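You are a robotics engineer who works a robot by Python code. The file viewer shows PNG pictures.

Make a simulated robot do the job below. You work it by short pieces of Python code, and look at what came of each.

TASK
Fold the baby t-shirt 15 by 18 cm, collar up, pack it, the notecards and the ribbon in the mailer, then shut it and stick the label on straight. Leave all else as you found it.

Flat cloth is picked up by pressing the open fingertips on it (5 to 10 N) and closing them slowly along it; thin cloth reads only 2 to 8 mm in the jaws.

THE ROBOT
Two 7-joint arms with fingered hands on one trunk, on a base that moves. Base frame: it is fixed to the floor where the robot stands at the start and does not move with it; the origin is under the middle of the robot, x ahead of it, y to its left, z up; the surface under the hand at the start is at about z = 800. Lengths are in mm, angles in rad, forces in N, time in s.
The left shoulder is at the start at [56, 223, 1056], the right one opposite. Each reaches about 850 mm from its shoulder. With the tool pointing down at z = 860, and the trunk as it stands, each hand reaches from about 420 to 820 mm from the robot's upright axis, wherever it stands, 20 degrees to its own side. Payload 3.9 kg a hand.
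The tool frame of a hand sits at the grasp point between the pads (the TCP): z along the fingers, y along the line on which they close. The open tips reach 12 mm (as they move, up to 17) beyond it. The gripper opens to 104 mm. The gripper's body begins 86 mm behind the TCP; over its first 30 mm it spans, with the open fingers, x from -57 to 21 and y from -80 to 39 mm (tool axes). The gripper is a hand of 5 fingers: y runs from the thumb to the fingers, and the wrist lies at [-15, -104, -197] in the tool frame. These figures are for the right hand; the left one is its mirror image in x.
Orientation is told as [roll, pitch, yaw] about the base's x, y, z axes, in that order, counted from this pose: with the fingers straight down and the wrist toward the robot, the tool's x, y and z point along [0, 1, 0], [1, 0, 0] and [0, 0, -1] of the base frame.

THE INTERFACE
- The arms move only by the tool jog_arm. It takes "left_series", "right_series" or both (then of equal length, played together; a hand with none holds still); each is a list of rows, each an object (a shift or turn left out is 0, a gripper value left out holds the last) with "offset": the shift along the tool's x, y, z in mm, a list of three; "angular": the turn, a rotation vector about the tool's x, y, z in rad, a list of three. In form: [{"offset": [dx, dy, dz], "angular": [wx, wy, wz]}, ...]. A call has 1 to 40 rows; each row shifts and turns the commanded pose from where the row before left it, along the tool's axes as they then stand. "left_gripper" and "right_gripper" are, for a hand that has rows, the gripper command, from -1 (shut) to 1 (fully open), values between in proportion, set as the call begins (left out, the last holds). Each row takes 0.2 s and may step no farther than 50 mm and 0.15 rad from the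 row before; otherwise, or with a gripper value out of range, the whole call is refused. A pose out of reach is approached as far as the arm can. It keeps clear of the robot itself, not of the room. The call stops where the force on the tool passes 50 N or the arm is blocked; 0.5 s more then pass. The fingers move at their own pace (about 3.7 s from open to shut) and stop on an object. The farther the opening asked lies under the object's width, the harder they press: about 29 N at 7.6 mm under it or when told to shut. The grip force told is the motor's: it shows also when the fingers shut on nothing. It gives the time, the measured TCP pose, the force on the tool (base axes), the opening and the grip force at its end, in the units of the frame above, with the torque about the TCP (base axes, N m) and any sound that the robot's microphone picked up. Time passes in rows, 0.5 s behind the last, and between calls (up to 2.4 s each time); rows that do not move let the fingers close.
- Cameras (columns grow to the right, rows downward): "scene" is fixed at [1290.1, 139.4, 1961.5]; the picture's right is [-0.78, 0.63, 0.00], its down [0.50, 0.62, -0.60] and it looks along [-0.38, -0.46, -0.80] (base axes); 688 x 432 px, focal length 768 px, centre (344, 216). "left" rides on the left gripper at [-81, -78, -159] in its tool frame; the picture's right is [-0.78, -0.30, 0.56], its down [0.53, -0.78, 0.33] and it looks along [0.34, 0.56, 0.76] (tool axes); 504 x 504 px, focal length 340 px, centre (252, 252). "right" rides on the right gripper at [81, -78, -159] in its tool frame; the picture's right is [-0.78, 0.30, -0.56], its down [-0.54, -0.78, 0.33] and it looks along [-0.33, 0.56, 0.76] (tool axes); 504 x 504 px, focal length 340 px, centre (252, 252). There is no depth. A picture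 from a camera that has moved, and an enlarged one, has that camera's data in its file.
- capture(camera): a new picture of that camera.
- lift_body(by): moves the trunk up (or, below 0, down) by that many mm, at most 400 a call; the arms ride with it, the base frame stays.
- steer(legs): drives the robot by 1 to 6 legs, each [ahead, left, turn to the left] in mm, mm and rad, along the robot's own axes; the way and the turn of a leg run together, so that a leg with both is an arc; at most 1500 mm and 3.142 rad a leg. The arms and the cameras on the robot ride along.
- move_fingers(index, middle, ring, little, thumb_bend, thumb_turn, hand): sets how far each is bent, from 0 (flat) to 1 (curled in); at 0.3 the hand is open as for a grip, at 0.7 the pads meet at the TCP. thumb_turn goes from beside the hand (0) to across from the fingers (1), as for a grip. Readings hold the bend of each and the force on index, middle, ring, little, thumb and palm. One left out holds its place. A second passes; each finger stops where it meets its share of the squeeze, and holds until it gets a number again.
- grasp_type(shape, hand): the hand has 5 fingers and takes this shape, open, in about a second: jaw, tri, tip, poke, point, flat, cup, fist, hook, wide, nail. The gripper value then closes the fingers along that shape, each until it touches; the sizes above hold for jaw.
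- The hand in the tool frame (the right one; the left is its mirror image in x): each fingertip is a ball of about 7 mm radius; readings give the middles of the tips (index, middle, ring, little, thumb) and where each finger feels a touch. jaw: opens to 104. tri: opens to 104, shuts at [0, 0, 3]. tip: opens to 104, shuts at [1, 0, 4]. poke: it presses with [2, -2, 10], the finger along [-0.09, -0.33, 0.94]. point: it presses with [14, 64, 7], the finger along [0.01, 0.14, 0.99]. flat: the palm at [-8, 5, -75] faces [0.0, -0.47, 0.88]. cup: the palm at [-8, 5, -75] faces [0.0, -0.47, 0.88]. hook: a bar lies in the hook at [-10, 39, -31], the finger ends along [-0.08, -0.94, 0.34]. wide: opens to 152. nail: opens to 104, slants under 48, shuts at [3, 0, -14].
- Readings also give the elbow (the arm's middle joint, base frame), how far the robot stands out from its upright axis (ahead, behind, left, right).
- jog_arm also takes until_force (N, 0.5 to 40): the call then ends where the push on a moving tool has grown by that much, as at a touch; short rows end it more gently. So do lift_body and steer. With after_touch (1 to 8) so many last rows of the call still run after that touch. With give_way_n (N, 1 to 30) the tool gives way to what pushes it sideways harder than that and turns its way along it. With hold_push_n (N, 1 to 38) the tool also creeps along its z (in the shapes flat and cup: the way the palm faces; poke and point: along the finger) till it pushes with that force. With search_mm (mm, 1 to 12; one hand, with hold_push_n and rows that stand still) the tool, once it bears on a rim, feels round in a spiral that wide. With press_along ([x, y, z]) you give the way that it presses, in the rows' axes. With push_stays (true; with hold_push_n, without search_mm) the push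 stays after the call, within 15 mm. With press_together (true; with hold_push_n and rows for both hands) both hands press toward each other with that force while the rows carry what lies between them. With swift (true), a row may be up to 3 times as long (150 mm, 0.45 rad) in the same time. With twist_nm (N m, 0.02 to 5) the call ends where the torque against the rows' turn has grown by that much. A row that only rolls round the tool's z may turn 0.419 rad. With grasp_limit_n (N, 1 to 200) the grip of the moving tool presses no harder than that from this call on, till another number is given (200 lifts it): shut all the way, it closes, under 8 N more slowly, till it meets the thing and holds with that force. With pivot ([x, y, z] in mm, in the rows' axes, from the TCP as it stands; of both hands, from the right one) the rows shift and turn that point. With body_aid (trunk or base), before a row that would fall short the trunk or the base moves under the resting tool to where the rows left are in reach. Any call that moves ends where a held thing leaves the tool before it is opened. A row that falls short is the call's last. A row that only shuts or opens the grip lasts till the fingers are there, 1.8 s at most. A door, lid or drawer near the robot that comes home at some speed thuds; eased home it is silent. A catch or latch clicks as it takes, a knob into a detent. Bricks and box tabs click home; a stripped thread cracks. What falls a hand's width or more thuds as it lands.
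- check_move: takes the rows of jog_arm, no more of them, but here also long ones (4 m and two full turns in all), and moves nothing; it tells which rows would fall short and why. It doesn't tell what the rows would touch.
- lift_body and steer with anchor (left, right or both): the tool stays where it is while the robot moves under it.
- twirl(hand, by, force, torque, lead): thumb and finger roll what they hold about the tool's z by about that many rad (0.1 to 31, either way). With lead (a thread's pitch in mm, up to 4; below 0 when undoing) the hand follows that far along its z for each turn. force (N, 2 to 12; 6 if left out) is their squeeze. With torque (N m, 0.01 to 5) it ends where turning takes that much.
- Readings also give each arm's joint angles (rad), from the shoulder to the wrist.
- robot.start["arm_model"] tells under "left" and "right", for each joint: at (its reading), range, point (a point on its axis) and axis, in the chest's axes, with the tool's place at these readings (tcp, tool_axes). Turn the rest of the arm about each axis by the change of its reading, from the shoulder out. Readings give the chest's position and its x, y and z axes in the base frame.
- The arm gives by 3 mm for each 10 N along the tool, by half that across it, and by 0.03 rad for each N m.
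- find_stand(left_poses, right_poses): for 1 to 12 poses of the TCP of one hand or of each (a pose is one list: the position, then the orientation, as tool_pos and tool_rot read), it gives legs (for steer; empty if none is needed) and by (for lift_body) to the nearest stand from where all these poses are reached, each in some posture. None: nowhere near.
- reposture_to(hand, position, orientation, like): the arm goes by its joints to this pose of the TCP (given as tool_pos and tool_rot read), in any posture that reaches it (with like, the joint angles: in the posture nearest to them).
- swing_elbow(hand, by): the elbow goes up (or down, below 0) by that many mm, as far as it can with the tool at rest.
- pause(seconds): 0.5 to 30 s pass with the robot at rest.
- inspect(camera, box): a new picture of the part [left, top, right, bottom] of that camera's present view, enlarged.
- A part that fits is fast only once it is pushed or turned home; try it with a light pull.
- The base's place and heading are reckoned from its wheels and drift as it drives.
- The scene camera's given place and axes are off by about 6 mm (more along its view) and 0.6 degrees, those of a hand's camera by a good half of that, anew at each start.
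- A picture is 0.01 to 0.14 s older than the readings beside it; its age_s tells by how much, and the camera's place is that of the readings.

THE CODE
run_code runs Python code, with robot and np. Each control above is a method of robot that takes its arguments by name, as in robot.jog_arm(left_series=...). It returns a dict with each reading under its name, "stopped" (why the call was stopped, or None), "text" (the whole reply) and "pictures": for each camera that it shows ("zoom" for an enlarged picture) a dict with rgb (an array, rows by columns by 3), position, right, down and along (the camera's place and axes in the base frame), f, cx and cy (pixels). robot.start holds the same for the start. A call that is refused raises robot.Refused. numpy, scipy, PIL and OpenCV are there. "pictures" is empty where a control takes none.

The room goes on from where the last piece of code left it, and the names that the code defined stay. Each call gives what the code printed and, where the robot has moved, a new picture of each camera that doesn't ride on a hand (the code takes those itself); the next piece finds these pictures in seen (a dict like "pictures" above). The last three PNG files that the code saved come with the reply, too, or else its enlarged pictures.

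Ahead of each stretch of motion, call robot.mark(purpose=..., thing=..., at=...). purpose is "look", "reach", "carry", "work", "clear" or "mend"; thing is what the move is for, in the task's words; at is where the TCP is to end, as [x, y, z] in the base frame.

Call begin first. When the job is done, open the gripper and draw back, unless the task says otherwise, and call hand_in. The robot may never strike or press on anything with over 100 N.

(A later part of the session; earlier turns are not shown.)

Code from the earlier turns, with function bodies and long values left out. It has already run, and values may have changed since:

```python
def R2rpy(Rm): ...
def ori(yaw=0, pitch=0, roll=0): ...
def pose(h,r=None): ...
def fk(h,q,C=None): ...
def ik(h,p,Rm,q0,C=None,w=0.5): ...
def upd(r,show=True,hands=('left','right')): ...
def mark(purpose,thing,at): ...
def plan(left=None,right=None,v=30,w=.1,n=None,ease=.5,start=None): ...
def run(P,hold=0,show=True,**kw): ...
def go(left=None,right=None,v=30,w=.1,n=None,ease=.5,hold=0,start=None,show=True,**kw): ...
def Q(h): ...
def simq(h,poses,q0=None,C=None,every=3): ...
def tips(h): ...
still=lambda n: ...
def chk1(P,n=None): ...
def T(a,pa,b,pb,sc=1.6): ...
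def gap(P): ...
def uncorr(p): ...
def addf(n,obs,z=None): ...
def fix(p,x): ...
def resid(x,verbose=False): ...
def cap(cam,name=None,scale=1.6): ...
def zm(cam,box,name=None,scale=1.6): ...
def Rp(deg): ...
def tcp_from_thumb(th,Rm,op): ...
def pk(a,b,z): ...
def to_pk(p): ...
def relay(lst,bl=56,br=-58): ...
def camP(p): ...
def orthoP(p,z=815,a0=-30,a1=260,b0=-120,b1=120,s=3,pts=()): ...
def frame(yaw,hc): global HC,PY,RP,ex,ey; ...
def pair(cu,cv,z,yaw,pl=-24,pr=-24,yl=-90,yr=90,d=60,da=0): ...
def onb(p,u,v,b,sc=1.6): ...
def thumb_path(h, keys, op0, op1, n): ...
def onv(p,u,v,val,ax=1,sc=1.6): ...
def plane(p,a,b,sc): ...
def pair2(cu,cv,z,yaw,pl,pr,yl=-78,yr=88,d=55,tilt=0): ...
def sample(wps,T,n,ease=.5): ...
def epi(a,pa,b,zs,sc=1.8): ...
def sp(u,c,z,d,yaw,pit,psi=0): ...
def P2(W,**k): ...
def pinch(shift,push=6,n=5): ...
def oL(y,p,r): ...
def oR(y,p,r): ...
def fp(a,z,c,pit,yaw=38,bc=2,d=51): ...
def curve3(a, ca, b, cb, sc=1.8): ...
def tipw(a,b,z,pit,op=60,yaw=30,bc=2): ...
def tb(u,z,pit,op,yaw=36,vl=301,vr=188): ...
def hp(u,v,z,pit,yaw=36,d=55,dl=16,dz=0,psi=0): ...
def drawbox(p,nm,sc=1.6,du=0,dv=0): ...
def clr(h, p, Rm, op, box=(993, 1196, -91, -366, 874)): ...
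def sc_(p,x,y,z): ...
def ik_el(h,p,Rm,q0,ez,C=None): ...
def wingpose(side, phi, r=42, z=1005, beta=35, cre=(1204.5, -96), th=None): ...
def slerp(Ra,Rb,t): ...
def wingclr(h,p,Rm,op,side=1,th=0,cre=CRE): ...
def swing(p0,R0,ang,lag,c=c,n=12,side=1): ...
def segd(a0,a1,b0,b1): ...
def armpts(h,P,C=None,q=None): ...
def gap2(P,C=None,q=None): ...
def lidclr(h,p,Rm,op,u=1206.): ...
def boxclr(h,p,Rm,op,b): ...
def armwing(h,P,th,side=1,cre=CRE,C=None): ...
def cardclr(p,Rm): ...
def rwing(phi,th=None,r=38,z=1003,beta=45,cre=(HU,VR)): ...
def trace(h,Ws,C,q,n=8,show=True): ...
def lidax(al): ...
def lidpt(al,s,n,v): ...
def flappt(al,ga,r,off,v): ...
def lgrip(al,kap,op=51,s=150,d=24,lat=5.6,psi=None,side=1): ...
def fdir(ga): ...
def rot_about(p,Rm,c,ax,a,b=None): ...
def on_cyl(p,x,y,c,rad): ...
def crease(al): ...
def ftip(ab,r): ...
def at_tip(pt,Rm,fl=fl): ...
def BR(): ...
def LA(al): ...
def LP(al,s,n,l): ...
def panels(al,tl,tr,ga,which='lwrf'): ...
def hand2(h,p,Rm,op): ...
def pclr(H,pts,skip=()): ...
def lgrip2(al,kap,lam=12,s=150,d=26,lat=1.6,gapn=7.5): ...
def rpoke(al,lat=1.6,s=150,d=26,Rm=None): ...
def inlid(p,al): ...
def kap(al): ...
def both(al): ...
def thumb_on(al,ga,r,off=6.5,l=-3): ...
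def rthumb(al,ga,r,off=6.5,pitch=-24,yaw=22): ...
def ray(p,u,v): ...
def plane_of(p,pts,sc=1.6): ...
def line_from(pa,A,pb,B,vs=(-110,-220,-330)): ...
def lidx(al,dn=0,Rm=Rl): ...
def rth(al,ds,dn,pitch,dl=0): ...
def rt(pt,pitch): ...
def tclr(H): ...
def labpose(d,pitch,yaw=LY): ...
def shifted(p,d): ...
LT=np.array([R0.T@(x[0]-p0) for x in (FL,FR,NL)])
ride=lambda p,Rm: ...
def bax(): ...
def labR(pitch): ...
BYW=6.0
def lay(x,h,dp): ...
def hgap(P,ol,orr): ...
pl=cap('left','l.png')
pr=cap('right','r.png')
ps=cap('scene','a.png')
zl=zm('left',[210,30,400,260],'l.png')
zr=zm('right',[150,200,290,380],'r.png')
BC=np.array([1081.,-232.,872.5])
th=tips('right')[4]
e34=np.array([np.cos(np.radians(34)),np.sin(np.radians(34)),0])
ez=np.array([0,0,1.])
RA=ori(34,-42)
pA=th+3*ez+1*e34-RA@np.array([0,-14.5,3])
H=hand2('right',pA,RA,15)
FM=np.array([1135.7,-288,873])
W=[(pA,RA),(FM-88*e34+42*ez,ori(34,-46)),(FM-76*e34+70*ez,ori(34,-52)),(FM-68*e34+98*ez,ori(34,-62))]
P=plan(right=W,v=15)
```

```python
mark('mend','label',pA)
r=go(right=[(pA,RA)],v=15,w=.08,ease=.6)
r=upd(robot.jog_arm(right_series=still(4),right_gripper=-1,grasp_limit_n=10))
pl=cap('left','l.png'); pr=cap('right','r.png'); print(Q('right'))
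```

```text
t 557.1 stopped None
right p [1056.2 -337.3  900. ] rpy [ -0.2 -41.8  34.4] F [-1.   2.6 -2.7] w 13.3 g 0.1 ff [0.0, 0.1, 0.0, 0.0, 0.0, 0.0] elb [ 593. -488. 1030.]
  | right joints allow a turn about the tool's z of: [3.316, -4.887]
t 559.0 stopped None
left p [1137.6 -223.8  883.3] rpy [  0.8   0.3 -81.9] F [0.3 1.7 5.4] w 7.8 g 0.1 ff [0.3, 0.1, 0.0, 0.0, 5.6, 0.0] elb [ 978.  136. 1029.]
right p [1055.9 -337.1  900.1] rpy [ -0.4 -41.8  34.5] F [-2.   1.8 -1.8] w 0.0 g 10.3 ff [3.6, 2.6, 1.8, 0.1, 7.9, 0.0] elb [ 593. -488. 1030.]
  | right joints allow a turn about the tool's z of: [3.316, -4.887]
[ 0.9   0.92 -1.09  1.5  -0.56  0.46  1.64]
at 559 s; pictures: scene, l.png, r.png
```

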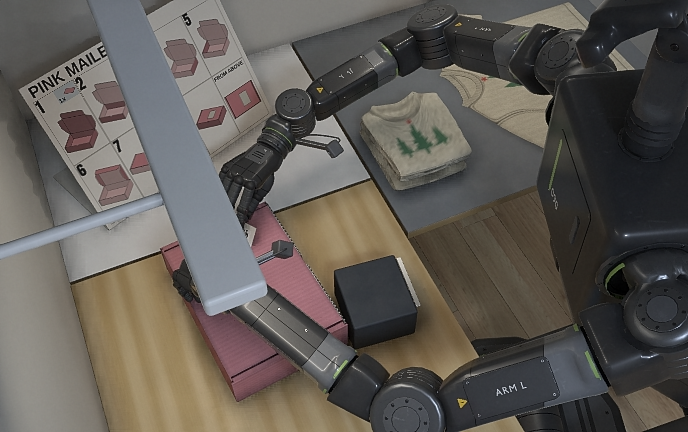

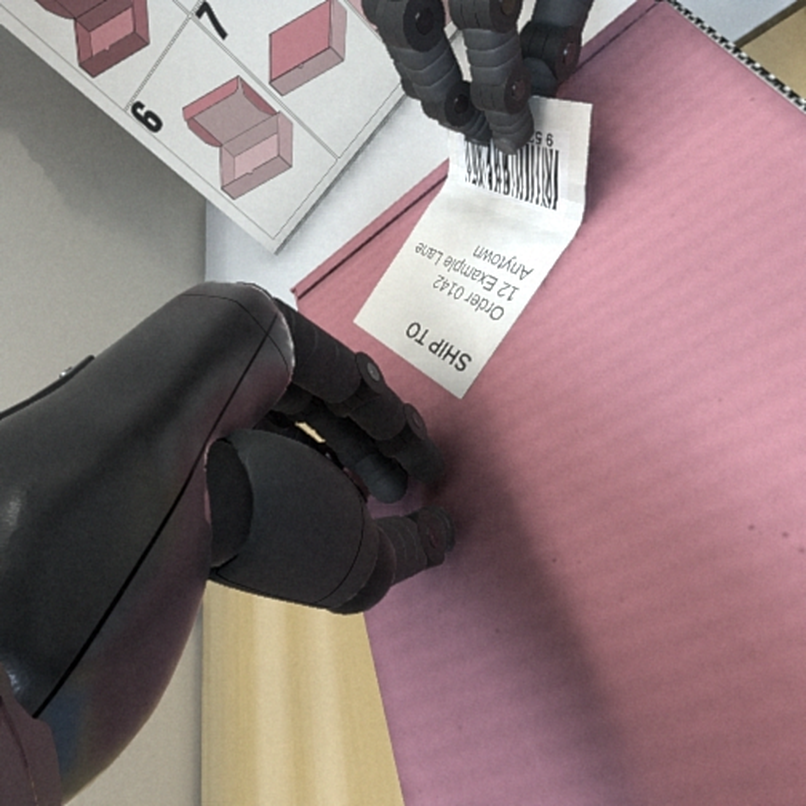

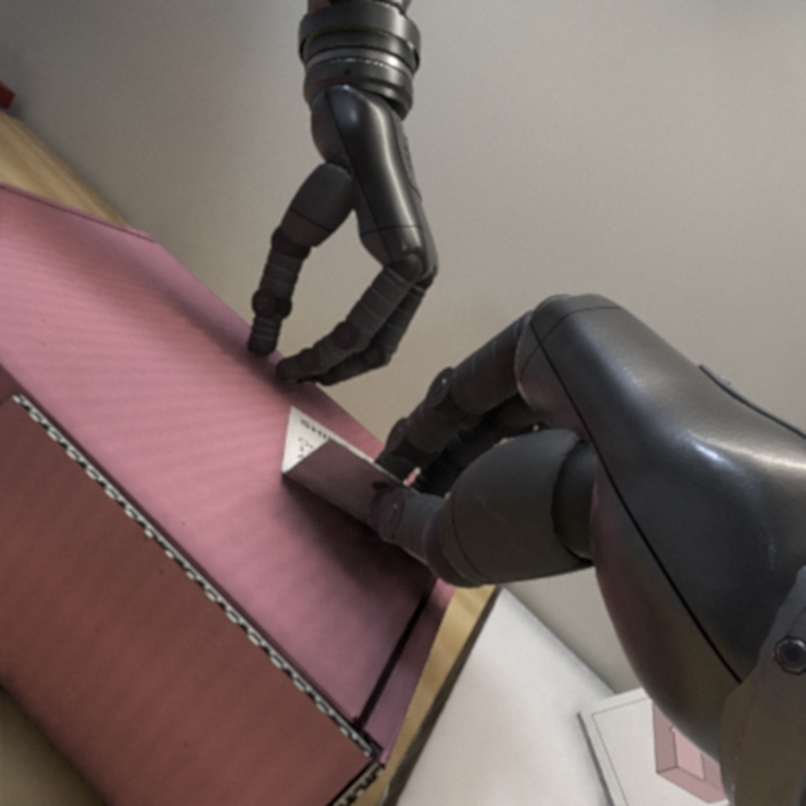

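```python
W=[(FM-84*e34+48*ez,ori(34,-44)),(FM-72*e34+74*ez,ori(34,-50)),(FM-66*e34+100*ez,ori(34,-62))]
mark('mend','label',W[-1][0])
r=go(right=W,v=6,w=.06,ease=.3,hold=2,until_force=6)
upd(r,hands=('left',))
pl=cap('left','l.png'); pr=cap('right','r.png'); print(Q('right'))
```

```text
t 562.9 stopped None
right p [1081.3 -325.5  973.1] rpy [  0.6 -61.9  33.5] F [-1.7  3.8 -3.6] w 0.0 g 9.5 ff [4.5, 3.0, 0.1, 0.0, 7.8, 0.0] elb [ 601. -458.  980.]
  | right joints allow a turn about the tool's z of: [3.665, -4.538]
t 562.9 stopped None
left p [1137.6 -224.1  883.6] rpy [  0.8   0.  -82. ] F [ 1.6 -0.5  5.7] w 6.6 g 0.1 ff [0.7, 0.0, 0.0, 0.1, 5.7, 0.0] elb [ 978.  137. 1029.]
  | right joints allow a turn about the tool's z of: [3.665, -4.538]
[ 0.72  0.77 -0.74  1.46 -0.35  0.56  1.37]
at 563 s; pictures: scene, l.png, r.png
```

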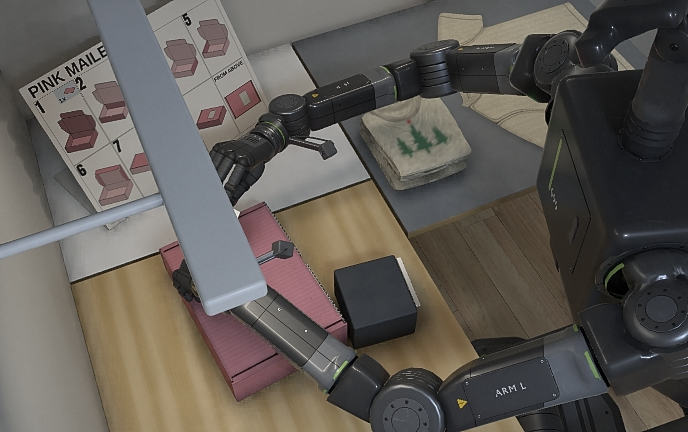

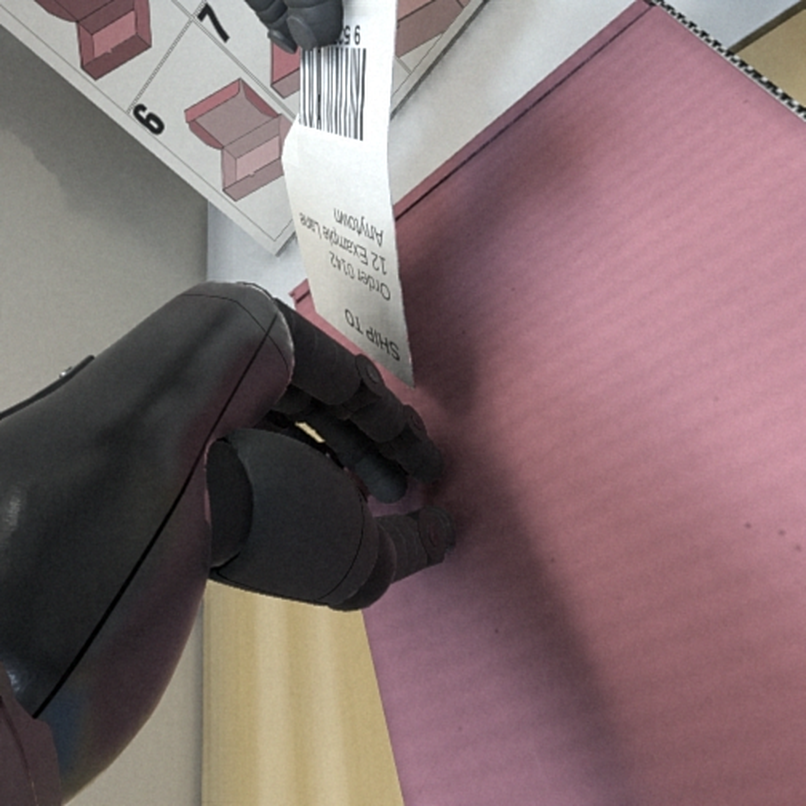

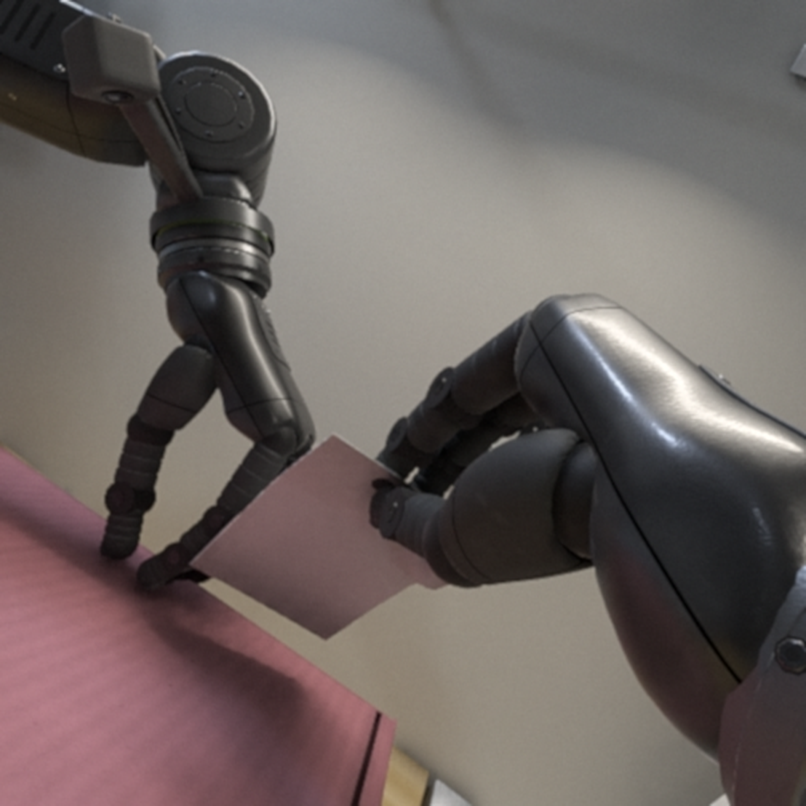

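```python
zl=zm('left',[170,130,300,260],'l.png'); zr=zm('right',[100,250,270,420],'r.png')
FL,res=T(pl,(414,386),pr,(189,563)); print(FL.round(1),res)
p,Rm=pose('right')
def ondist(pic,px,X,d):
    o=pic['position']; v=ray(pic,px[0]/1.6,px[1]/1.6); v=v/np.linalg.norm(v); t=(X-o)@v; h=np.linalg.norm(o+t*v-X); s=np.sqrt(max(0,d*d-h*h)); return o+(t-s)*v,o+(t+s)*v,h
print([np.round(x,1) for x in ondist(pr,(326,638),FL,75.5)])
print('FL tool',(Rm.T@(FL-p)).round(1))
```

```text
[1121.6 -254.5  899. ] [np.float64(0.3692893506135851), np.float64(0.3692893506137439)]
[array([1102.6, -326.2,  912.9]), array([1163.6, -317.1,  895.2]), np.float64(68.3)]
FL tool [ 35.9 -31.   99.5]
at 563 s; pictures: l.png, r.png
```

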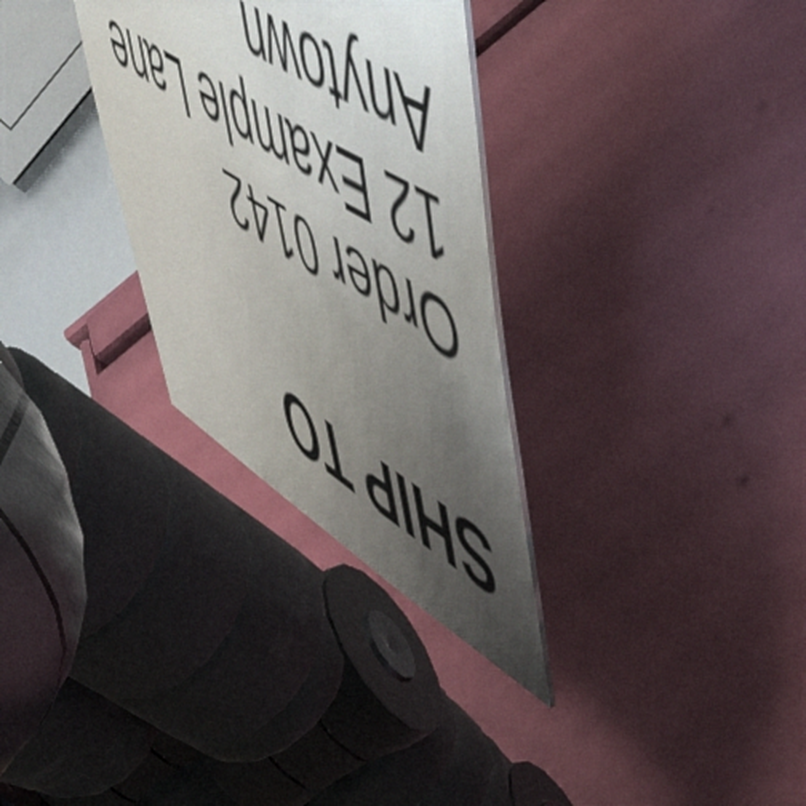

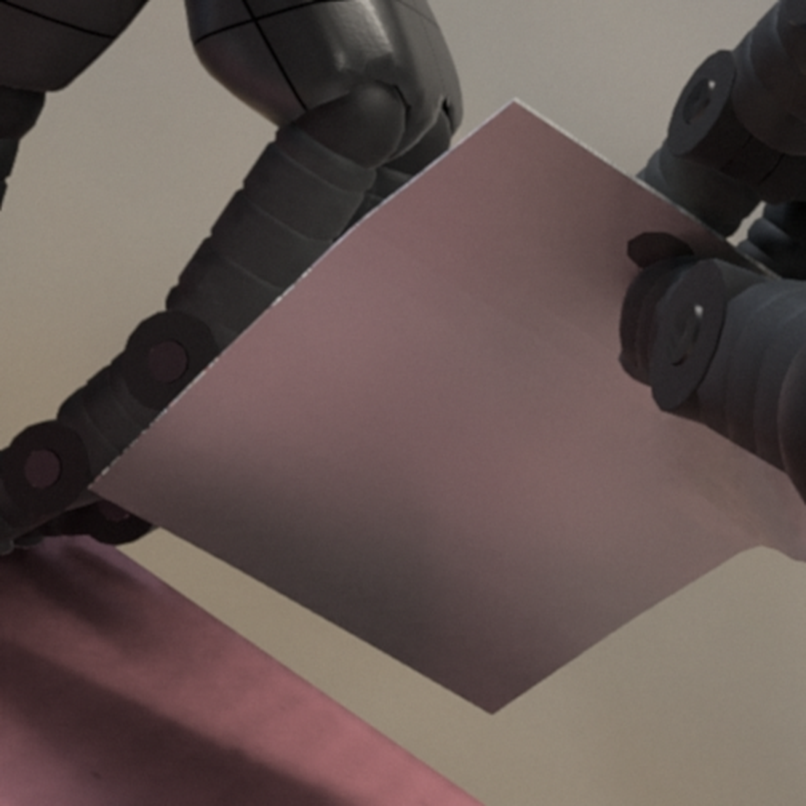

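```python
FL,r1=T(zl,(553,707),zr,(90,487)); FR,r2=T(zl,(172,404),zr,(492,713))
print(FL.round(1),FR.round(1),np.round(r1,2),np.round(r2,2),np.linalg.norm(FL-FR))
p,Rm=pose('right')
LT0=LT.copy(); LT=np.array([Rm.T@(FL-p),Rm.T@(FR-p),LT0[2]]); print(LT.round(1))
print('yaw',np.degrees(np.arctan2(*(FL-FR)[[1,0]]))-90)
# box corners from the scene and hand cameras
for n,pic,px in (('BR l',zl,(65,333)),('BR r',pr,(394,720)),('FR l',pl,(650,3))):
    print(n,onv(pic,*px,871,2).round(1))
print('BR tri',T(zl,(65,333),pr,(394,720)))
print('front edge l',onv(pl,660,8,872.5,2).round(1),onv(pl,804,120,872.5,2).round(1))
print('back edge l',onv(pl,363,615,872.5,2).round(1),onv(pl,400,800,872.5,2).round(1))
print('back edge r',onv(pr,2,447,872.5,2).round(1),onv(pr,378,710,872.5,2).round(1))
print('lid right edge l',onv(pl,400,216,872.5,2).round(1),onv(pl,643,4,872.5,2).round(1))
```

```text
[1122.9 -254.2  898. ] [1163.3 -317.5  893.9] [0.33 0.33] [0.44 0.44] 75.2279096848892
[[ 35.4 -31.4 101.1]
 [-39.7 -35.5 101.1]
 [ 36.1   0.7 -10.3]]
yaw 32.587265117676964
BR l [1197.9 -365.7  871. ]
BR r [1202.1 -364.6  871. ]
FR l [ 996.  -381.2  871. ]
BR tri (array([1196.88, -364.34,  872.45]), [np.float64(0.29183594735740714), np.float64(0.2918359473575485)])
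front edge l [ 995.1 -373.2  872.5] [ 986.2 -290.7  872.5]
back edge l [1177.5 -195.   872.5] [1173.4 -139.   872.5]
back edge r [1169.2  -92.6  872.5] [1195.2 -355.   872.5]
lid right edge l [1122.5 -362.7  872.5] [ 998.4 -381.3  872.5]
at 563 s; pictures: none, as the robot has not moved
```

```python
BC=np.array([1081.,-230.5,872.5]); BYW=5.8; eu,ev=bax()
FE=BC+57*eu
mid=(LT[0]+LT[1])/2
Rh=labR(-62); ph=FE+16*ez-Rh@mid
print(np.degrees(R2rpy(Rh)).round(1),ph.round(1))
pL,RL=pose('left'); pR,RR=pose('right')
RL0=ori(BYW-90,0)
W=[((pL+[3,8,28],RL),(pR+[-2,6,2],slerp(RR,Rh,.08))),((np.array([1152,-185,935.]),RL0),((pR+ph)/2+[0,0,4],slerp(RR,Rh,.55))),((np.array([1153,-183,936.]),RL0),(ph,Rh))]
P=P2(W,v=22,w=.08); print(len(P['left'])); chk1(P); print(gap2(P),hgap(P,10,0))
for (a,Ra),(b,Rb) in zip(P['left'],P['right']):
    H=hand2('left',a,Ra,10); E=np.array([b+Rb@(s*(LT[0]*t+LT[1]*(1-t))) for t in np.linspace(0,1,7) for s in (1,.8,.6)])
    print(round((np.linalg.norm(H[:,None,:3]-E[None],axis=2)-H[:,None,3]).min()),E[:,2].min().round(0),end=' | ')
print()
q=simq('right',P['right'])
lat=(Rh@mid)@ev
lay=[(FE-lat*ev+a*eu+b*ez,labR(pt)) for a,b,pt in((-73.5,77,-62),(-86,58,-57),(-93,44,-51),(-97,30,-45))]
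q=simq('right',lay,q,every=1)
for a,Ra in lay:
    H=hand2('right',a,Ra,0); print((H[:,2]-H[:,3]).min().round(),boxclr('right',a,Ra,0,(836,962,-200,-65,800,875)).round())
print(tips('left').round(1))
```

```text
[ -5.9 -61.8  12.5] [1064.  -228.2  965.3]
8
check: every row is in reach
[52 50 51 53 51 48 47 46] [59, 63, 64, 67, 67, 63, 62, 63]
2 894.0 | 12 895.0 | 22 896.0 | 33 896.0 | 37 895.0 | 34 893.0 | 32 891.0 | 33 888.0 | 
right 0 [1081. -326.  973.] [ 0.72  0.77 -0.74  1.45 -0.35  0.57  1.37] 0.0 0.0 elb [ 602. -457.  980.] wr [ 905. -463.  974.]
right 3 [1076. -301.  974.] [ 0.6   0.77 -0.69  1.67 -0.38  0.27  1.31] 0.0 0.0 elb [ 581. -450.  963.] wr [ 881. -410.  976.]
right 6 [1066. -241.  968.] [ 0.43  0.62 -0.68  1.95 -0.53 -0.24  1.18] 0.0 0.0 elb [ 572. -405.  914.] wr [ 850. -296.  969.]
right 7 [1064. -228.  965.] [ 0.4   0.57 -0.69  1.98 -0.58 -0.33  1.14] 0.0 0.0 elb [ 573. -389.  902.] wr [ 845. -271.  967.]
right 0 [1064. -228.  950.] [ 0.35  0.53 -0.66  1.95 -0.63 -0.28  1.15] 0.0 0.0 elb [ 567. -376.  892.] wr [ 845. -271.  951.]
right 1 [1052. -229.  930.] [ 0.38  0.61 -0.73  1.99 -0.54 -0.36  1.13] 0.0 0.0 elb [ 561. -397.  906.] wr [ 833. -272.  951.]
right 2 [1045. -230.  916.] [ 0.46  0.69 -0.83  2.02 -0.39 -0.46  1.09] 0.0 0.0 elb [ 567. -420.  926.] wr [ 830. -273.  960.]
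right 3 [1041. -231.  902.] [ 0.54  0.73 -0.92  2.03 -0.24 -0.55  1.04] 0.0 0.0 elb [ 577. -435.  944.] wr [ 831. -273.  969.]
899.0 52.0
899.0 49.0
899.0 48.0
888.0 46.0
[[1133.3 -235.7  879.7]
 [1150.3 -233.7  879.6]
 [1165.9 -232.5  883.7]
 [1180.7 -232.   895.8]
 [1135.6 -212.9  881.6]]
at 563 s; pictures: scene
```

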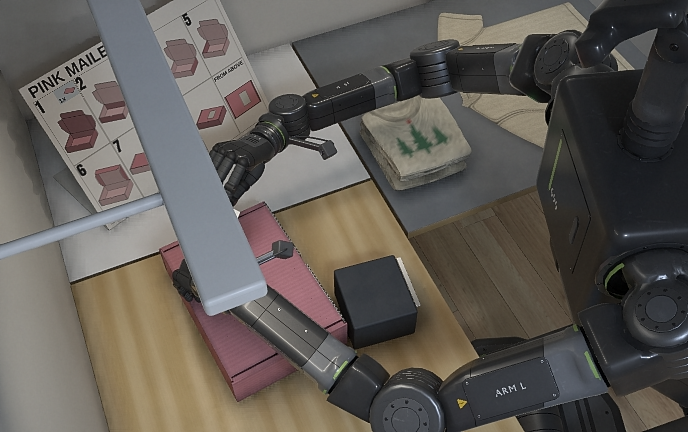

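```python
def swung(h,dz):
    p,Rm=pose(h); q=Q(h).copy(); z0=fk(h,q,None)[2][3][2]
    for i in range(200):
        q=q+np.array([.01,0,-.01,0,0,0,0]); q,e,er=ik(h,p,Rm,q,None,w=2)
        if fk(h,q,None)[2][3][2]>z0+dz: break
    return q
peel=[(lay[-1][0]+a*eu+b*ez,labR(pt)) for a,b,pt in((4,0,-33),(10,-2,-20),(14,-3,-8),(0,10,-5),(-20,40,-5))]
for dz in (90,130):
    q=swung('right',dz); print('dz',dz,q)
    q=simq('right',P['right'],q); q=simq('right',lay+peel,q,every=1)
```

```text
dz 90 [ 1.16  0.92 -1.49  1.45  0.57  0.61  0.73]
right 0 [1081. -326.  973.] [ 1.16  0.92 -1.49  1.45  0.57  0.61  0.73] 0.0 0.0 elb [ 619. -496. 1070.] wr [ 905. -463.  974.]
right 3 [1076. -301.  974.] [ 0.9   0.92 -1.17  1.67  0.76  0.32  0.37] 0.0 0.0 elb [ 593. -488. 1029.] wr [ 881. -410.  976.]
right 6 [1066. -241.  968.] [ 0.29  0.43 -0.44  1.95  0.4  -0.22  0.08] 0.0 0.0 elb [ 566. -348.  875.] wr [ 850. -296.  969.]
right 7 [1064. -228.  965.] [ 0.23  0.32 -0.4   1.98  0.29 -0.28  0.05] 0.0 0.0 elb [ 565. -310.  857.] wr [ 845. -271.  967.]
right 0 [1064. -228.  950.] [ 0.21  0.32 -0.41  1.95  0.29 -0.22  0.04] 0.0 0.0 elb [ 559. -309.  856.] wr [ 845. -271.  951.]
right 1 [1052. -229.  930.] [ 0.18  0.34 -0.41  1.99  0.29 -0.31  0.05] 0.0 0.0 elb [ 548. -313.  857.] wr [ 833. -272.  951.]
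right 2 [1045. -230.  916.] [ 0.19  0.36 -0.41  2.02  0.3  -0.44  0.07] 0.0 0.0 elb [ 548. -318.  859.] wr [ 830. -273.  960.]
right 3 [1041. -231.  902.] [ 0.21  0.37 -0.42  2.03  0.31 -0.57  0.08] 0.0 0.0 elb [ 552. -322.  861.] wr [ 831. -273.  969.]
right 4 [1045. -230.  902.] [ 0.35  0.36 -0.45  2.04  0.36 -0.9   0.12] 0.0 0.0 elb [ 592. -334.  872.] wr [ 854. -270. 1012.]
right 5 [1051. -230.  900.] [ 0.52  0.32 -0.49  1.96  0.43 -1.2   0.15] 0.0 0.0 elb [ 642. -341.  891.] wr [ 889. -267. 1050.]
right 6 [1055. -229.  900.] [ 0.67  0.27 -0.52  1.85  0.49 -1.43  0.16] 0.0 0.0 elb [ 686. -340.  914.] wr [ 928. -263. 1080.]
right 7 [1041. -231.  912.] [ 0.7   0.28 -0.52  1.88  0.53 -1.54  0.18] 0.0 0.0 elb [ 693. -345.  921.] wr [ 923. -263. 1100.]
right 8 [1021. -233.  942.] [ 0.73  0.3  -0.49  1.97  0.57 -1.64  0.21] 0.0 0.0 elb [ 695. -353.  928.] wr [ 903. -265. 1130.]
dz 130 [ 1.27  0.92 -1.64  1.45  0.72  0.65  0.64]
right 0 [1081. -326.  973.] [ 1.27  0.92 -1.64  1.45  0.72  0.65  0.64] 0.0 0.0 elb [ 626. -499. 1087.] wr [ 905. -463.  974.]
right 3 [1076. -301.  974.] [ 1.04  0.95 -1.36  1.67  0.99  0.39  0.21] 0.0 0.0 elb [ 600. -495. 1052.] wr [ 881. -410.  976.]
right 6 [1066. -241.  968.] [ 0.85  0.84 -1.26  1.95  2.13  0.55 -1.19] 0.0 0.0 elb [ 605. -472. 1005.] wr [ 850. -296.  969.]
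right 7 [1064. -228.  965.] [ 0.85  0.8  -1.29  1.98  2.2   0.66 -1.3 ] 0.0 0.0 elb [ 614. -465.  997.] wr [ 845. -271.  966.]
right 0 [1064. -228.  950.] [ 0.81  0.79 -1.29  1.95  2.13  0.65 -1.25] 0.0 0.0 elb [ 612. -461.  990.] wr [ 845. -271.  951.]
right 1 [1052. -229.  930.] [ 0.83  0.82 -1.33  1.99  2.25  0.66 -1.33] 0.0 0.0 elb [ 606. -468.  998.] wr [ 833. -272.  951.]
right 2 [1045. -230.  916.] [ 0.9   0.84 -1.4   2.02  2.44  0.67 -1.44] 0.0 0.0 elb [ 610. -475. 1012.] wr [ 830. -273.  960.]
right 3 [1041. -231.  902.] [ 0.97  0.85 -1.47  2.03  2.62  0.68 -1.54] 0.0 0.0 elb [ 617. -480. 1026.] wr [ 831. -273.  969.]
right 4 [1045. -230.  902.] [ 1.82  0.63 -2.37  2.03  2.83  0.83 -1.  ] 0.1 0.002 elb [ 716. -461. 1203.] wr [ 854. -271. 1011.]
right 5 [1051. -230.  900.] [ 1.99  0.51 -2.54  1.94  2.83  0.58 -0.76] 6.4 0.121 elb [ 733. -436. 1252.] wr [ 883. -293. 1031.]
right 6 [1055. -229.  900.] [ 2.02  0.47 -2.54  1.77  2.83  0.21 -0.65] 11.2 0.229 elb [ 739. -425. 1264.] wr [ 927. -315. 1053.]
right 7 [1041. -231.  912.] [ 2.06  0.5  -2.54  1.78  2.83  0.11 -0.63] 13.5 0.268 elb [ 729. -430. 1274.] wr [ 927. -324. 1071.]
right 8 [1021. -233.  942.] [ 2.14  0.56 -2.54  1.85  2.83  0.06 -0.64] 16.4 0.302 elb [ 705. -441. 1290.] wr [ 912. -332. 1097.]
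at 563 s; pictures: none, as the robot has not moved
```

```python
STK=(590,760,-530,-320,780,882)
def stackclr(q):
    pts=fk('right',q,None)[2]; a,b=pts[3],pts[5]; X=np.array([a+(b-a)*t for t in np.linspace(0,1,12)])
    lo=np.array(STK[0::2]);hi=np.array(STK[1::2]); return round(np.linalg.norm(np.maximum(0,np.maximum(lo-X,X-hi)),axis=1).min()-55)
def simc(poses,q):
    out=[]
    for p,Rm in poses:
        q,e,er=ik('right',p,Rm,q,None,w=2); out.append((int(fk('right',q,None)[2][3][2]),stackclr(q),round(q[4],2),round(q[5],2),round(e,1)))
    print(out); return q
for pt in (-50,-45,-40):
    Rh=labR(pt); dr=-33.5*np.sin(np.radians(-pt)+.3)/np.sin(np.radians(62)+.3); midp=np.array([mid[0],dr,np.sqrt(106.4**2-dr**2)])
    ph=FE+16*ez-Rh@midp
    W=[((pL+[3,8,28],RL),(pR+[0,2,8],ori(33,(-62+pt)/2))),((np.array([1152,-185,935.]),RL0),((pR+ph)/2+[0,-10,8],ori(23,pt+4))),((np.array([1153,-183,936.]),RL0),(ph,Rh))]
    P=P2(W,v=22,w=.08); print(pt,ph.round(),len(P['left']),gap2(P))
    q=simc(P['right'],Q('right'))
    lay=[(FE-lat*ev+a*eu+b*ez,labR(x)) for a,b,x in((-73.5,74,pt),(-86,58,pt),(-93,44,pt),(-97,30,pt))]
    q=simc(lay+peel,q)
```

```text
-50 [1080. -227.  978.] 9 [52 49 50 52 46 38 33 25 22]
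[(979, 40, np.float64(-0.35), np.float64(0.57), np.float64(0.0)), (993, 55, np.float64(-0.38), np.float64(0.51), np.float64(0.0)), (1012, 74, np.float64(-0.42), np.float64(0.42), np.float64(0.0)), (1035, 92, np.float64(-0.45), np.float64(0.24), np.float64(0.0)), (1073, 117, np.float64(-0.41), np.float64(0.01), np.float64(0.0)), (1084, 123, np.float64(-0.34), np.float64(-0.2), np.float64(0.0)), (1075, 115, np.float64(-0.35), np.float64(-0.41), np.float64(0.0)), (1064, 107, np.float64(-0.38), np.float64(-0.58), np.float64(0.0)), (1054, 101, np.float64(-0.4), np.float64(-0.7), np.float64(0.0))]
[(1036, 72, np.float64(-0.53), np.float64(-0.69), np.float64(0.0)), (1028, 56, np.float64(-0.61), np.float64(-0.69), np.float64(0.0)), (1020, 43, np.float64(-0.67), np.float64(-0.69), np.float64(0.0)), (1013, 30, np.float64(-0.73), np.float64(-0.68), np.float64(0.0)), (1077, 97, np.float64(-0.07), np.float64(-0.73), np.float64(0.0)), (1122, 147, np.float64(0.39), np.float64(-0.76), np.float64(0.0)), (1153, 187, np.float64(0.82), np.float64(-0.79), np.float64(0.0)), (1167, 202, np.float64(0.92), np.float64(-0.84), np.float64(0.0)), (1183, 221, np.float64(0.98), np.float64(-0.89), np.float64(0.0))]
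-45 [1087. -226.  982.] 10 [52 49 48 50 48 40 32 26 18 13]
[(979, 40, np.float64(-0.35), np.float64(0.57), np.float64(0.0)), (992, 54, np.float64(-0.38), np.float64(0.52), np.float64(0.0)), (1013, 74, np.float64(-0.42), np.float64(0.46), np.float64(0.0)), (1037, 94, np.float64(-0.47), np.float64(0.33), np.float64(0.0)), (1073, 120, np.float64(-0.5), np.float64(0.15), np.float64(0.0)), (1123, 150, np.float64(-0.39), np.float64(-0.05), np.float64(0.0)), (1137, 155, np.float64(-0.3), np.float64(-0.25), np.float64(0.0)), (1134, 150, np.float64(-0.28), np.float64(-0.45), np.float64(0.0)), (1128, 146, np.float64(-0.27), np.float64(-0.63), np.float64(0.0)), (1122, 142, np.float64(-0.27), np.float64(-0.75), np.float64(0.0))]
[(1099, 104, np.float64(-0.41), np.float64(-0.77), np.float64(0.0)), (1089, 85, np.float64(-0.48), np.float64(-0.78), np.float64(0.0)), (1081, 71, np.float64(-0.54), np.float64(-0.78), np.float64(0.0)), (1073, 58, np.float64(-0.59), np.float64(-0.79), np.float64(0.0)), (1119, 106, np.float64(-0.16), np.float64(-0.75), np.float64(0.0)), (1174, 159, np.float64(0.3), np.float64(-0.69), np.float64(0.0)), (1223, 206, np.float64(0.78), np.float64(-0.61), np.float64(0.0)), (1244, 221, np.float64(0.92), np.float64(-0.61), np.float64(0.0)), (1265, 236, np.float64(0.98), np.float64(-0.64), np.float64(0.0))]
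-40 [1094. -225.  985.] 11 [52 49 47 47 49 44 35 27 21 10  5]
[(979, 40, np.float64(-0.35), np.float64(0.57), np.float64(0.0)), (992, 53, np.float64(-0.38), np.float64(0.53), np.float64(0.0)), (1011, 71, np.float64(-0.42), np.float64(0.47), np.float64(0.0)), (1036, 94, np.float64(-0.48), np.float64(0.4), np.float64(0.0)), (1067, 119, np.float64(-0.54), np.float64(0.26), np.float64(0.0)), (1116, 150, np.float64(-0.53), np.float64(0.09), np.float64(0.0)), (1173, 182, np.float64(-0.39), np.float64(-0.08), np.float64(0.0)), (1191, 186, np.float64(-0.29), np.float64(-0.27), np.float64(0.0)), (1195, 182, np.float64(-0.23), np.float64(-0.46), np.float64(0.0)), (1195, 178, np.float64(-0.19), np.float64(-0.63), np.float64(0.0)), (1193, 177, np.float64(-0.17), np.float64(-0.75), np.float64(0.0))]
[(1165, 130, np.float64(-0.31), np.float64(-0.81), np.float64(0.0)), (1154, 111, np.float64(-0.37), np.float64(-0.83), np.float64(0.0)), (1144, 96, np.float64(-0.42), np.float64(-0.84), np.float64(0.0)), (1134, 83, np.float64(-0.47), np.float64(-0.85), np.float64(0.0)), (1163, 112, np.float64(-0.24), np.float64(-0.79), np.float64(0.0)), (1223, 164, np.float64(0.18), np.float64(-0.64), np.float64(0.0)), (1288, 211, np.float64(0.57), np.float64(-0.42), np.float64(0.0)), (1311, 223, np.float64(0.73), np.float64(-0.38), np.float64(0.0)), (1333, 237, np.float64(0.82), np.float64(-0.39), np.float64(0.0))]
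at 563 s; pictures: none, as the robot has not moved
```

```python
pt=-48
Rh=labR(pt); dr=-33.5*np.sin(np.radians(-pt)+.3)/np.sin(np.radians(62)+.3); midp=np.array([mid[0],dr,np.sqrt(106.4**2-dr**2)])
ph=FE+16*ez-Rh@midp
LW=np.array([1166,-172,930.])
W=[((pL+[6,10,26],RL),(pR+[0,2,8],ori(33,-54))),((LW+[-4,-5,0],RL0),((pR+ph)/2+[0,-10,8],ori(23,-44))),((LW,RL0),(ph,Rh))]
P=P2(W,v=22,w=.08); ok=chk1(P); g=gap2(P); print(g,hgap(P,10,0)); q=simc(P['right'],Q('right'))
for (a,Ra),(b,Rb) in zip(P['left'],P['right']):
    H=hand2('left',a,Ra,10); E=np.array([b+Rb@(s*(LT[0]*t+LT[1]*(1-t))) for t in np.linspace(0,1,7) for s in (1,.8,.6)])
    print(round((np.linalg.norm(H[:,None,:3]-E[None],axis=2)-H[:,None,3]).min()),E[:,2].min().round(0),end=' | ')
if ok and g.min()>18:
    mark('mend','label',ph)
    r=run(P,hold=3); print(Q('right'),stackclr(Q('right')))
    pl=cap('left','l.png'); pr=cap('right','r.png')
```

```text
check: every row is in reach
[52 50 51 56 58 54 49 43 36 32] [59, 62, 68, 74, 79, 78, 71, 64, 58, 55]
[(979, 40, np.float64(-0.35), np.float64(0.57), np.float64(0.0)), (992, 53, np.float64(-0.38), np.float64(0.52), np.float64(0.0)), (1011, 72, np.float64(-0.42), np.float64(0.46), np.float64(0.0)), (1032, 90, np.float64(-0.46), np.float64(0.33), np.float64(0.0)), (1062, 112, np.float64(-0.48), np.float64(0.14), np.float64(0.0)), (1104, 137, np.float64(-0.37), np.float64(-0.07), np.float64(0.0)), (1106, 136, np.float64(-0.34), np.float64(-0.27), np.float64(0.0)), (1099, 130, np.float64(-0.34), np.float64(-0.46), np.float64(0.0)), (1091, 124, np.float64(-0.34), np.float64(-0.62), np.float64(0.0)), (1084, 119, np.float64(-0.35), np.float64(-0.73), np.float64(0.0))]
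2 894.0 | 12 894.0 | 27 894.0 | 44 892.0 | 58 890.0 | 65 887.0 | 58 888.0 | 50 888.0 | 43 888.0 | 39 887.0 | t 565.6 stopped None
left p [1165.6 -170.6  926.6] rpy [  0.    0.  -84.2] F [ 0.7 -0.  -0.6] w 6.2 g 0.1 ff [0.0, 0.0, 0.0, 0.0, 0.1, 0.0] elb [ 993.  170. 1045.]
right p [1082.9 -226.   979.6] rpy [ -3.8 -48.   10.6] F [-1.2  1.8 -1.9] w 0.0 g 10.0 ff [4.7, 3.0, 0.1, 0.0, 7.9, 0.2] elb [ 670. -485. 1102.]
  | left joints allow a turn about the tool's z of: [0.698, -2.443]
  | right joints allow a turn about the tool's z of: [2.269, -5.411]
[ 1.38  0.79 -1.71  2.02 -0.38 -0.77  1.73] 126
at 566 s; pictures: scene, l.png, r.png
```

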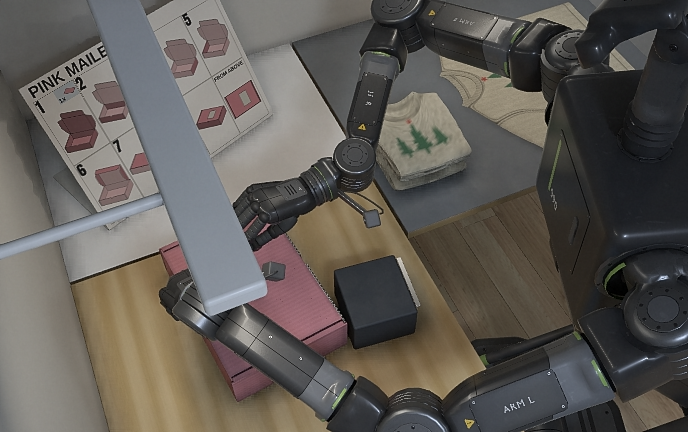

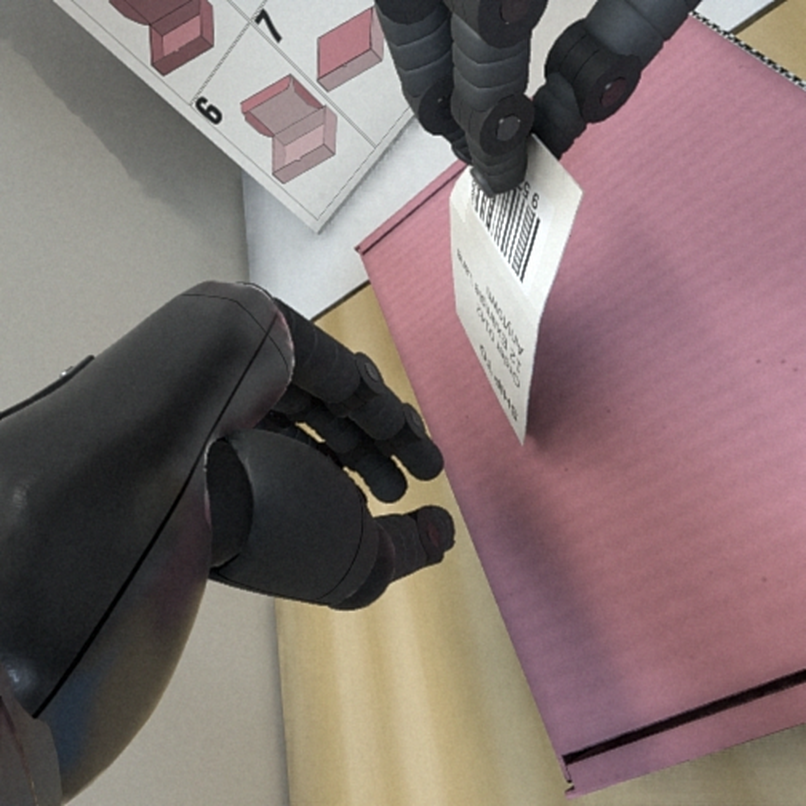

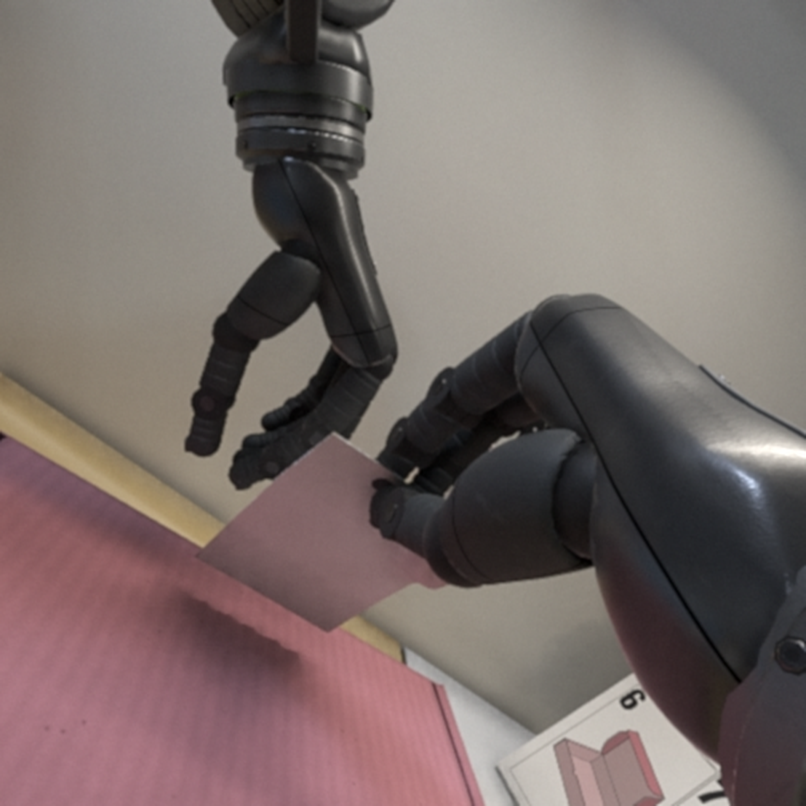

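```python
zl=zm('left',[250,170,380,300],'l.png'); zr=zm('right',[100,280,240,420],'r.png')
FL,r1=T(pl,(523,443),pr,(196,556)); FR,r2=T(pl,(456,310),pr,(328,631)); print(FL.round(1),FR.round(1),np.round(r1,2),np.round(r2,2),np.linalg.norm(FL-FR))
# back edge by colour in the left picture
im=pl['rgb'].astype(float); s=(im[...,2]-im[...,1])
pts=[]
for y in list(range(180,250,4))+list(range(335,470,4)):
    x0=int((356+(y*1.6-247)*(567-356)/(795-247))/1.6); seg=s[y,x0-7:x0+8]; d=np.diff(seg); k=d.argmax()
    if 0<k<len(d)-1:
        ww=np.clip(d[k-1:k+2],0,None); x=x0-7+k+.5+(ww@[-1,0,1])/ww.sum(); pts.append(onv(pl,(x+.5)*1.6,(y+.5)*1.6,872.5,2))
pts=np.array(pts); c=np.polyfit(pts[:,1],pts[:,0],1); print('back edge yaw',-np.degrees(np.arctan(c[0])),'u at -220',np.polyval(c,-220),'res',np.std(pts[:,0]-np.polyval(c,pts[:,1])))
BR_=onv(pl,356,247,872.5,2); BL_=onv(pl,567,795,872.5,2); print(BR_,BL_,np.linalg.norm(BR_-BL_),np.degrees(np.arctan2(*(BL_-BR_)[[1,0]]))-90)
print('left wall',onv(pl,567,795,872.5,2).round(1),onv(pl,804,724,872.5,2).round(1))
print('label yaw',np.degrees(np.arctan2(*(FL-FR)[[1,0]]))-90,'mid',((FL+FR)/2).round(1),'want',((BR_+BL_)/2-(101.5-57)*eu).round(1),FE.round(1))
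```

```text
[1135.  -187.6  890.9] [1142.3 -261.2  891.5] [0.3 0.3] [0.56 0.56] 74.04723415575751
back edge yaw 5.737413709940499 u at -220 1181.0007051956895 res 0.23661259204610938
[1195.93 -363.79  872.5 ] [1168.11  -75.55  872.5 ] 289.5881063790215 5.512570719580566
left wall [1168.1  -75.5  872.5] [1092.9  -81.9  872.5]
label yaw 5.669780129469814 mid [1138.7 -224.4  891.2] want [1137.7 -224.2  872.5] [1137.7 -224.7  872.5]
at 566 s; pictures: l.png, r.png
```

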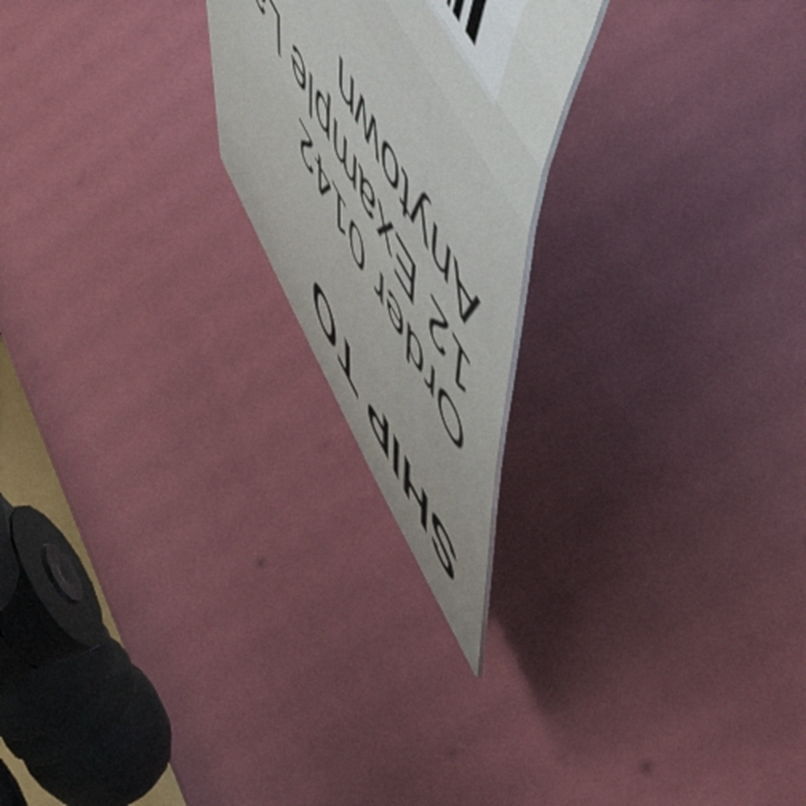

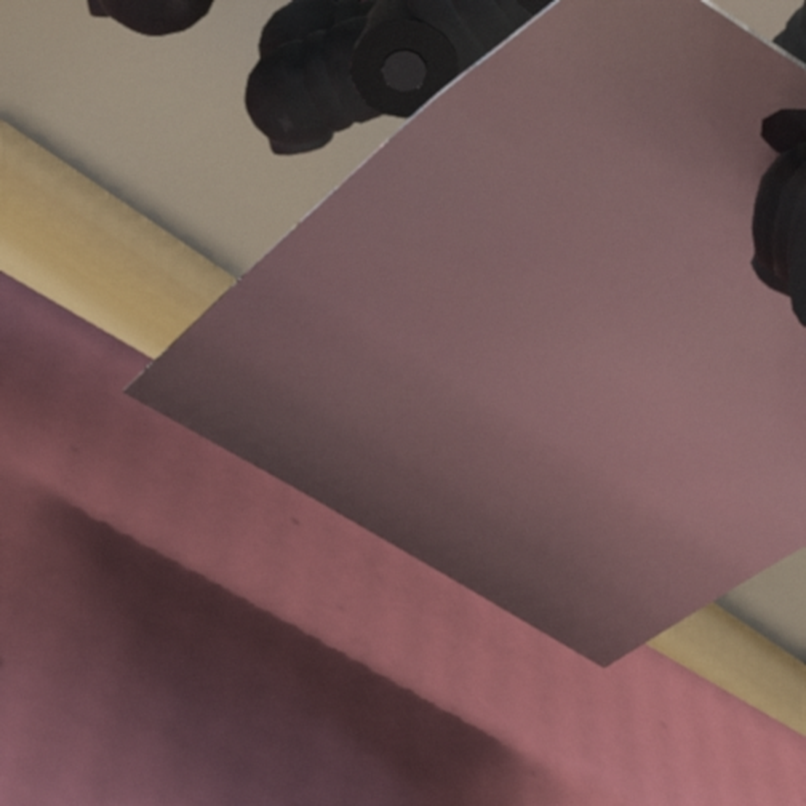

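```python
p,Rm=pose('right'); F0=(FL+FR)/2; lat2=(F0-p)@ev; F0=F0.copy(); F0[2]=872.5; F0-=1*eu
print((p-F0)@eu,lat2)
lay=[(F0-lat2*ev+a*eu+b*ez,labR(x)) for a,b,x in((-55.8,87,-48),(-70,75,-48),(-84,58,-48),(-92,44,-47),(-96,30,-45))]
P=plan(right=lay,v=7,w=.05,ease=.4); print(len(P['right']),gap2(P)); q=simc(P['right'][::3],Q('right'))
mark('mend','label',lay[-1][0])
r=run(P,hold=1,until_force=6); print(Q('right'),stackclr(Q('right')))
pl=cap('left','l.png'); pr=cap('right','r.png')
```

```text
-54.66449900221975 -4.021564854928245
15 [31 32 34 36 36 40 46 51 56 61 65 69 73 75 78]
[(1102, 125, np.float64(-0.39), np.float64(-0.76), np.float64(0.0)), (1091, 110, np.float64(-0.44), np.float64(-0.75), np.float64(0.0)), (1082, 94, np.float64(-0.51), np.float64(-0.76), np.float64(0.0)), (1072, 73, np.float64(-0.58), np.float64(-0.77), np.float64(0.0)), (1067, 61, np.float64(-0.6), np.float64(-0.77), np.float64(0.0))]
t 569.8 stopped None
right p [1041.8 -229.8  902.1] rpy [ -2.8 -44.9  10. ] F [-1.1  2.3 -1.3] w 0.0 g 9.7 ff [4.5, 3.0, 0.0, 0.0, 7.6, 0.1] elb [ 641. -487. 1064.]
  | right joints allow a turn about the tool's z of: [2.269, -5.236]
[ 1.19  0.84 -1.73  2.03 -0.58 -0.77  1.8 ] 57
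at 570 s; pictures: scene, l.png, r.png
```

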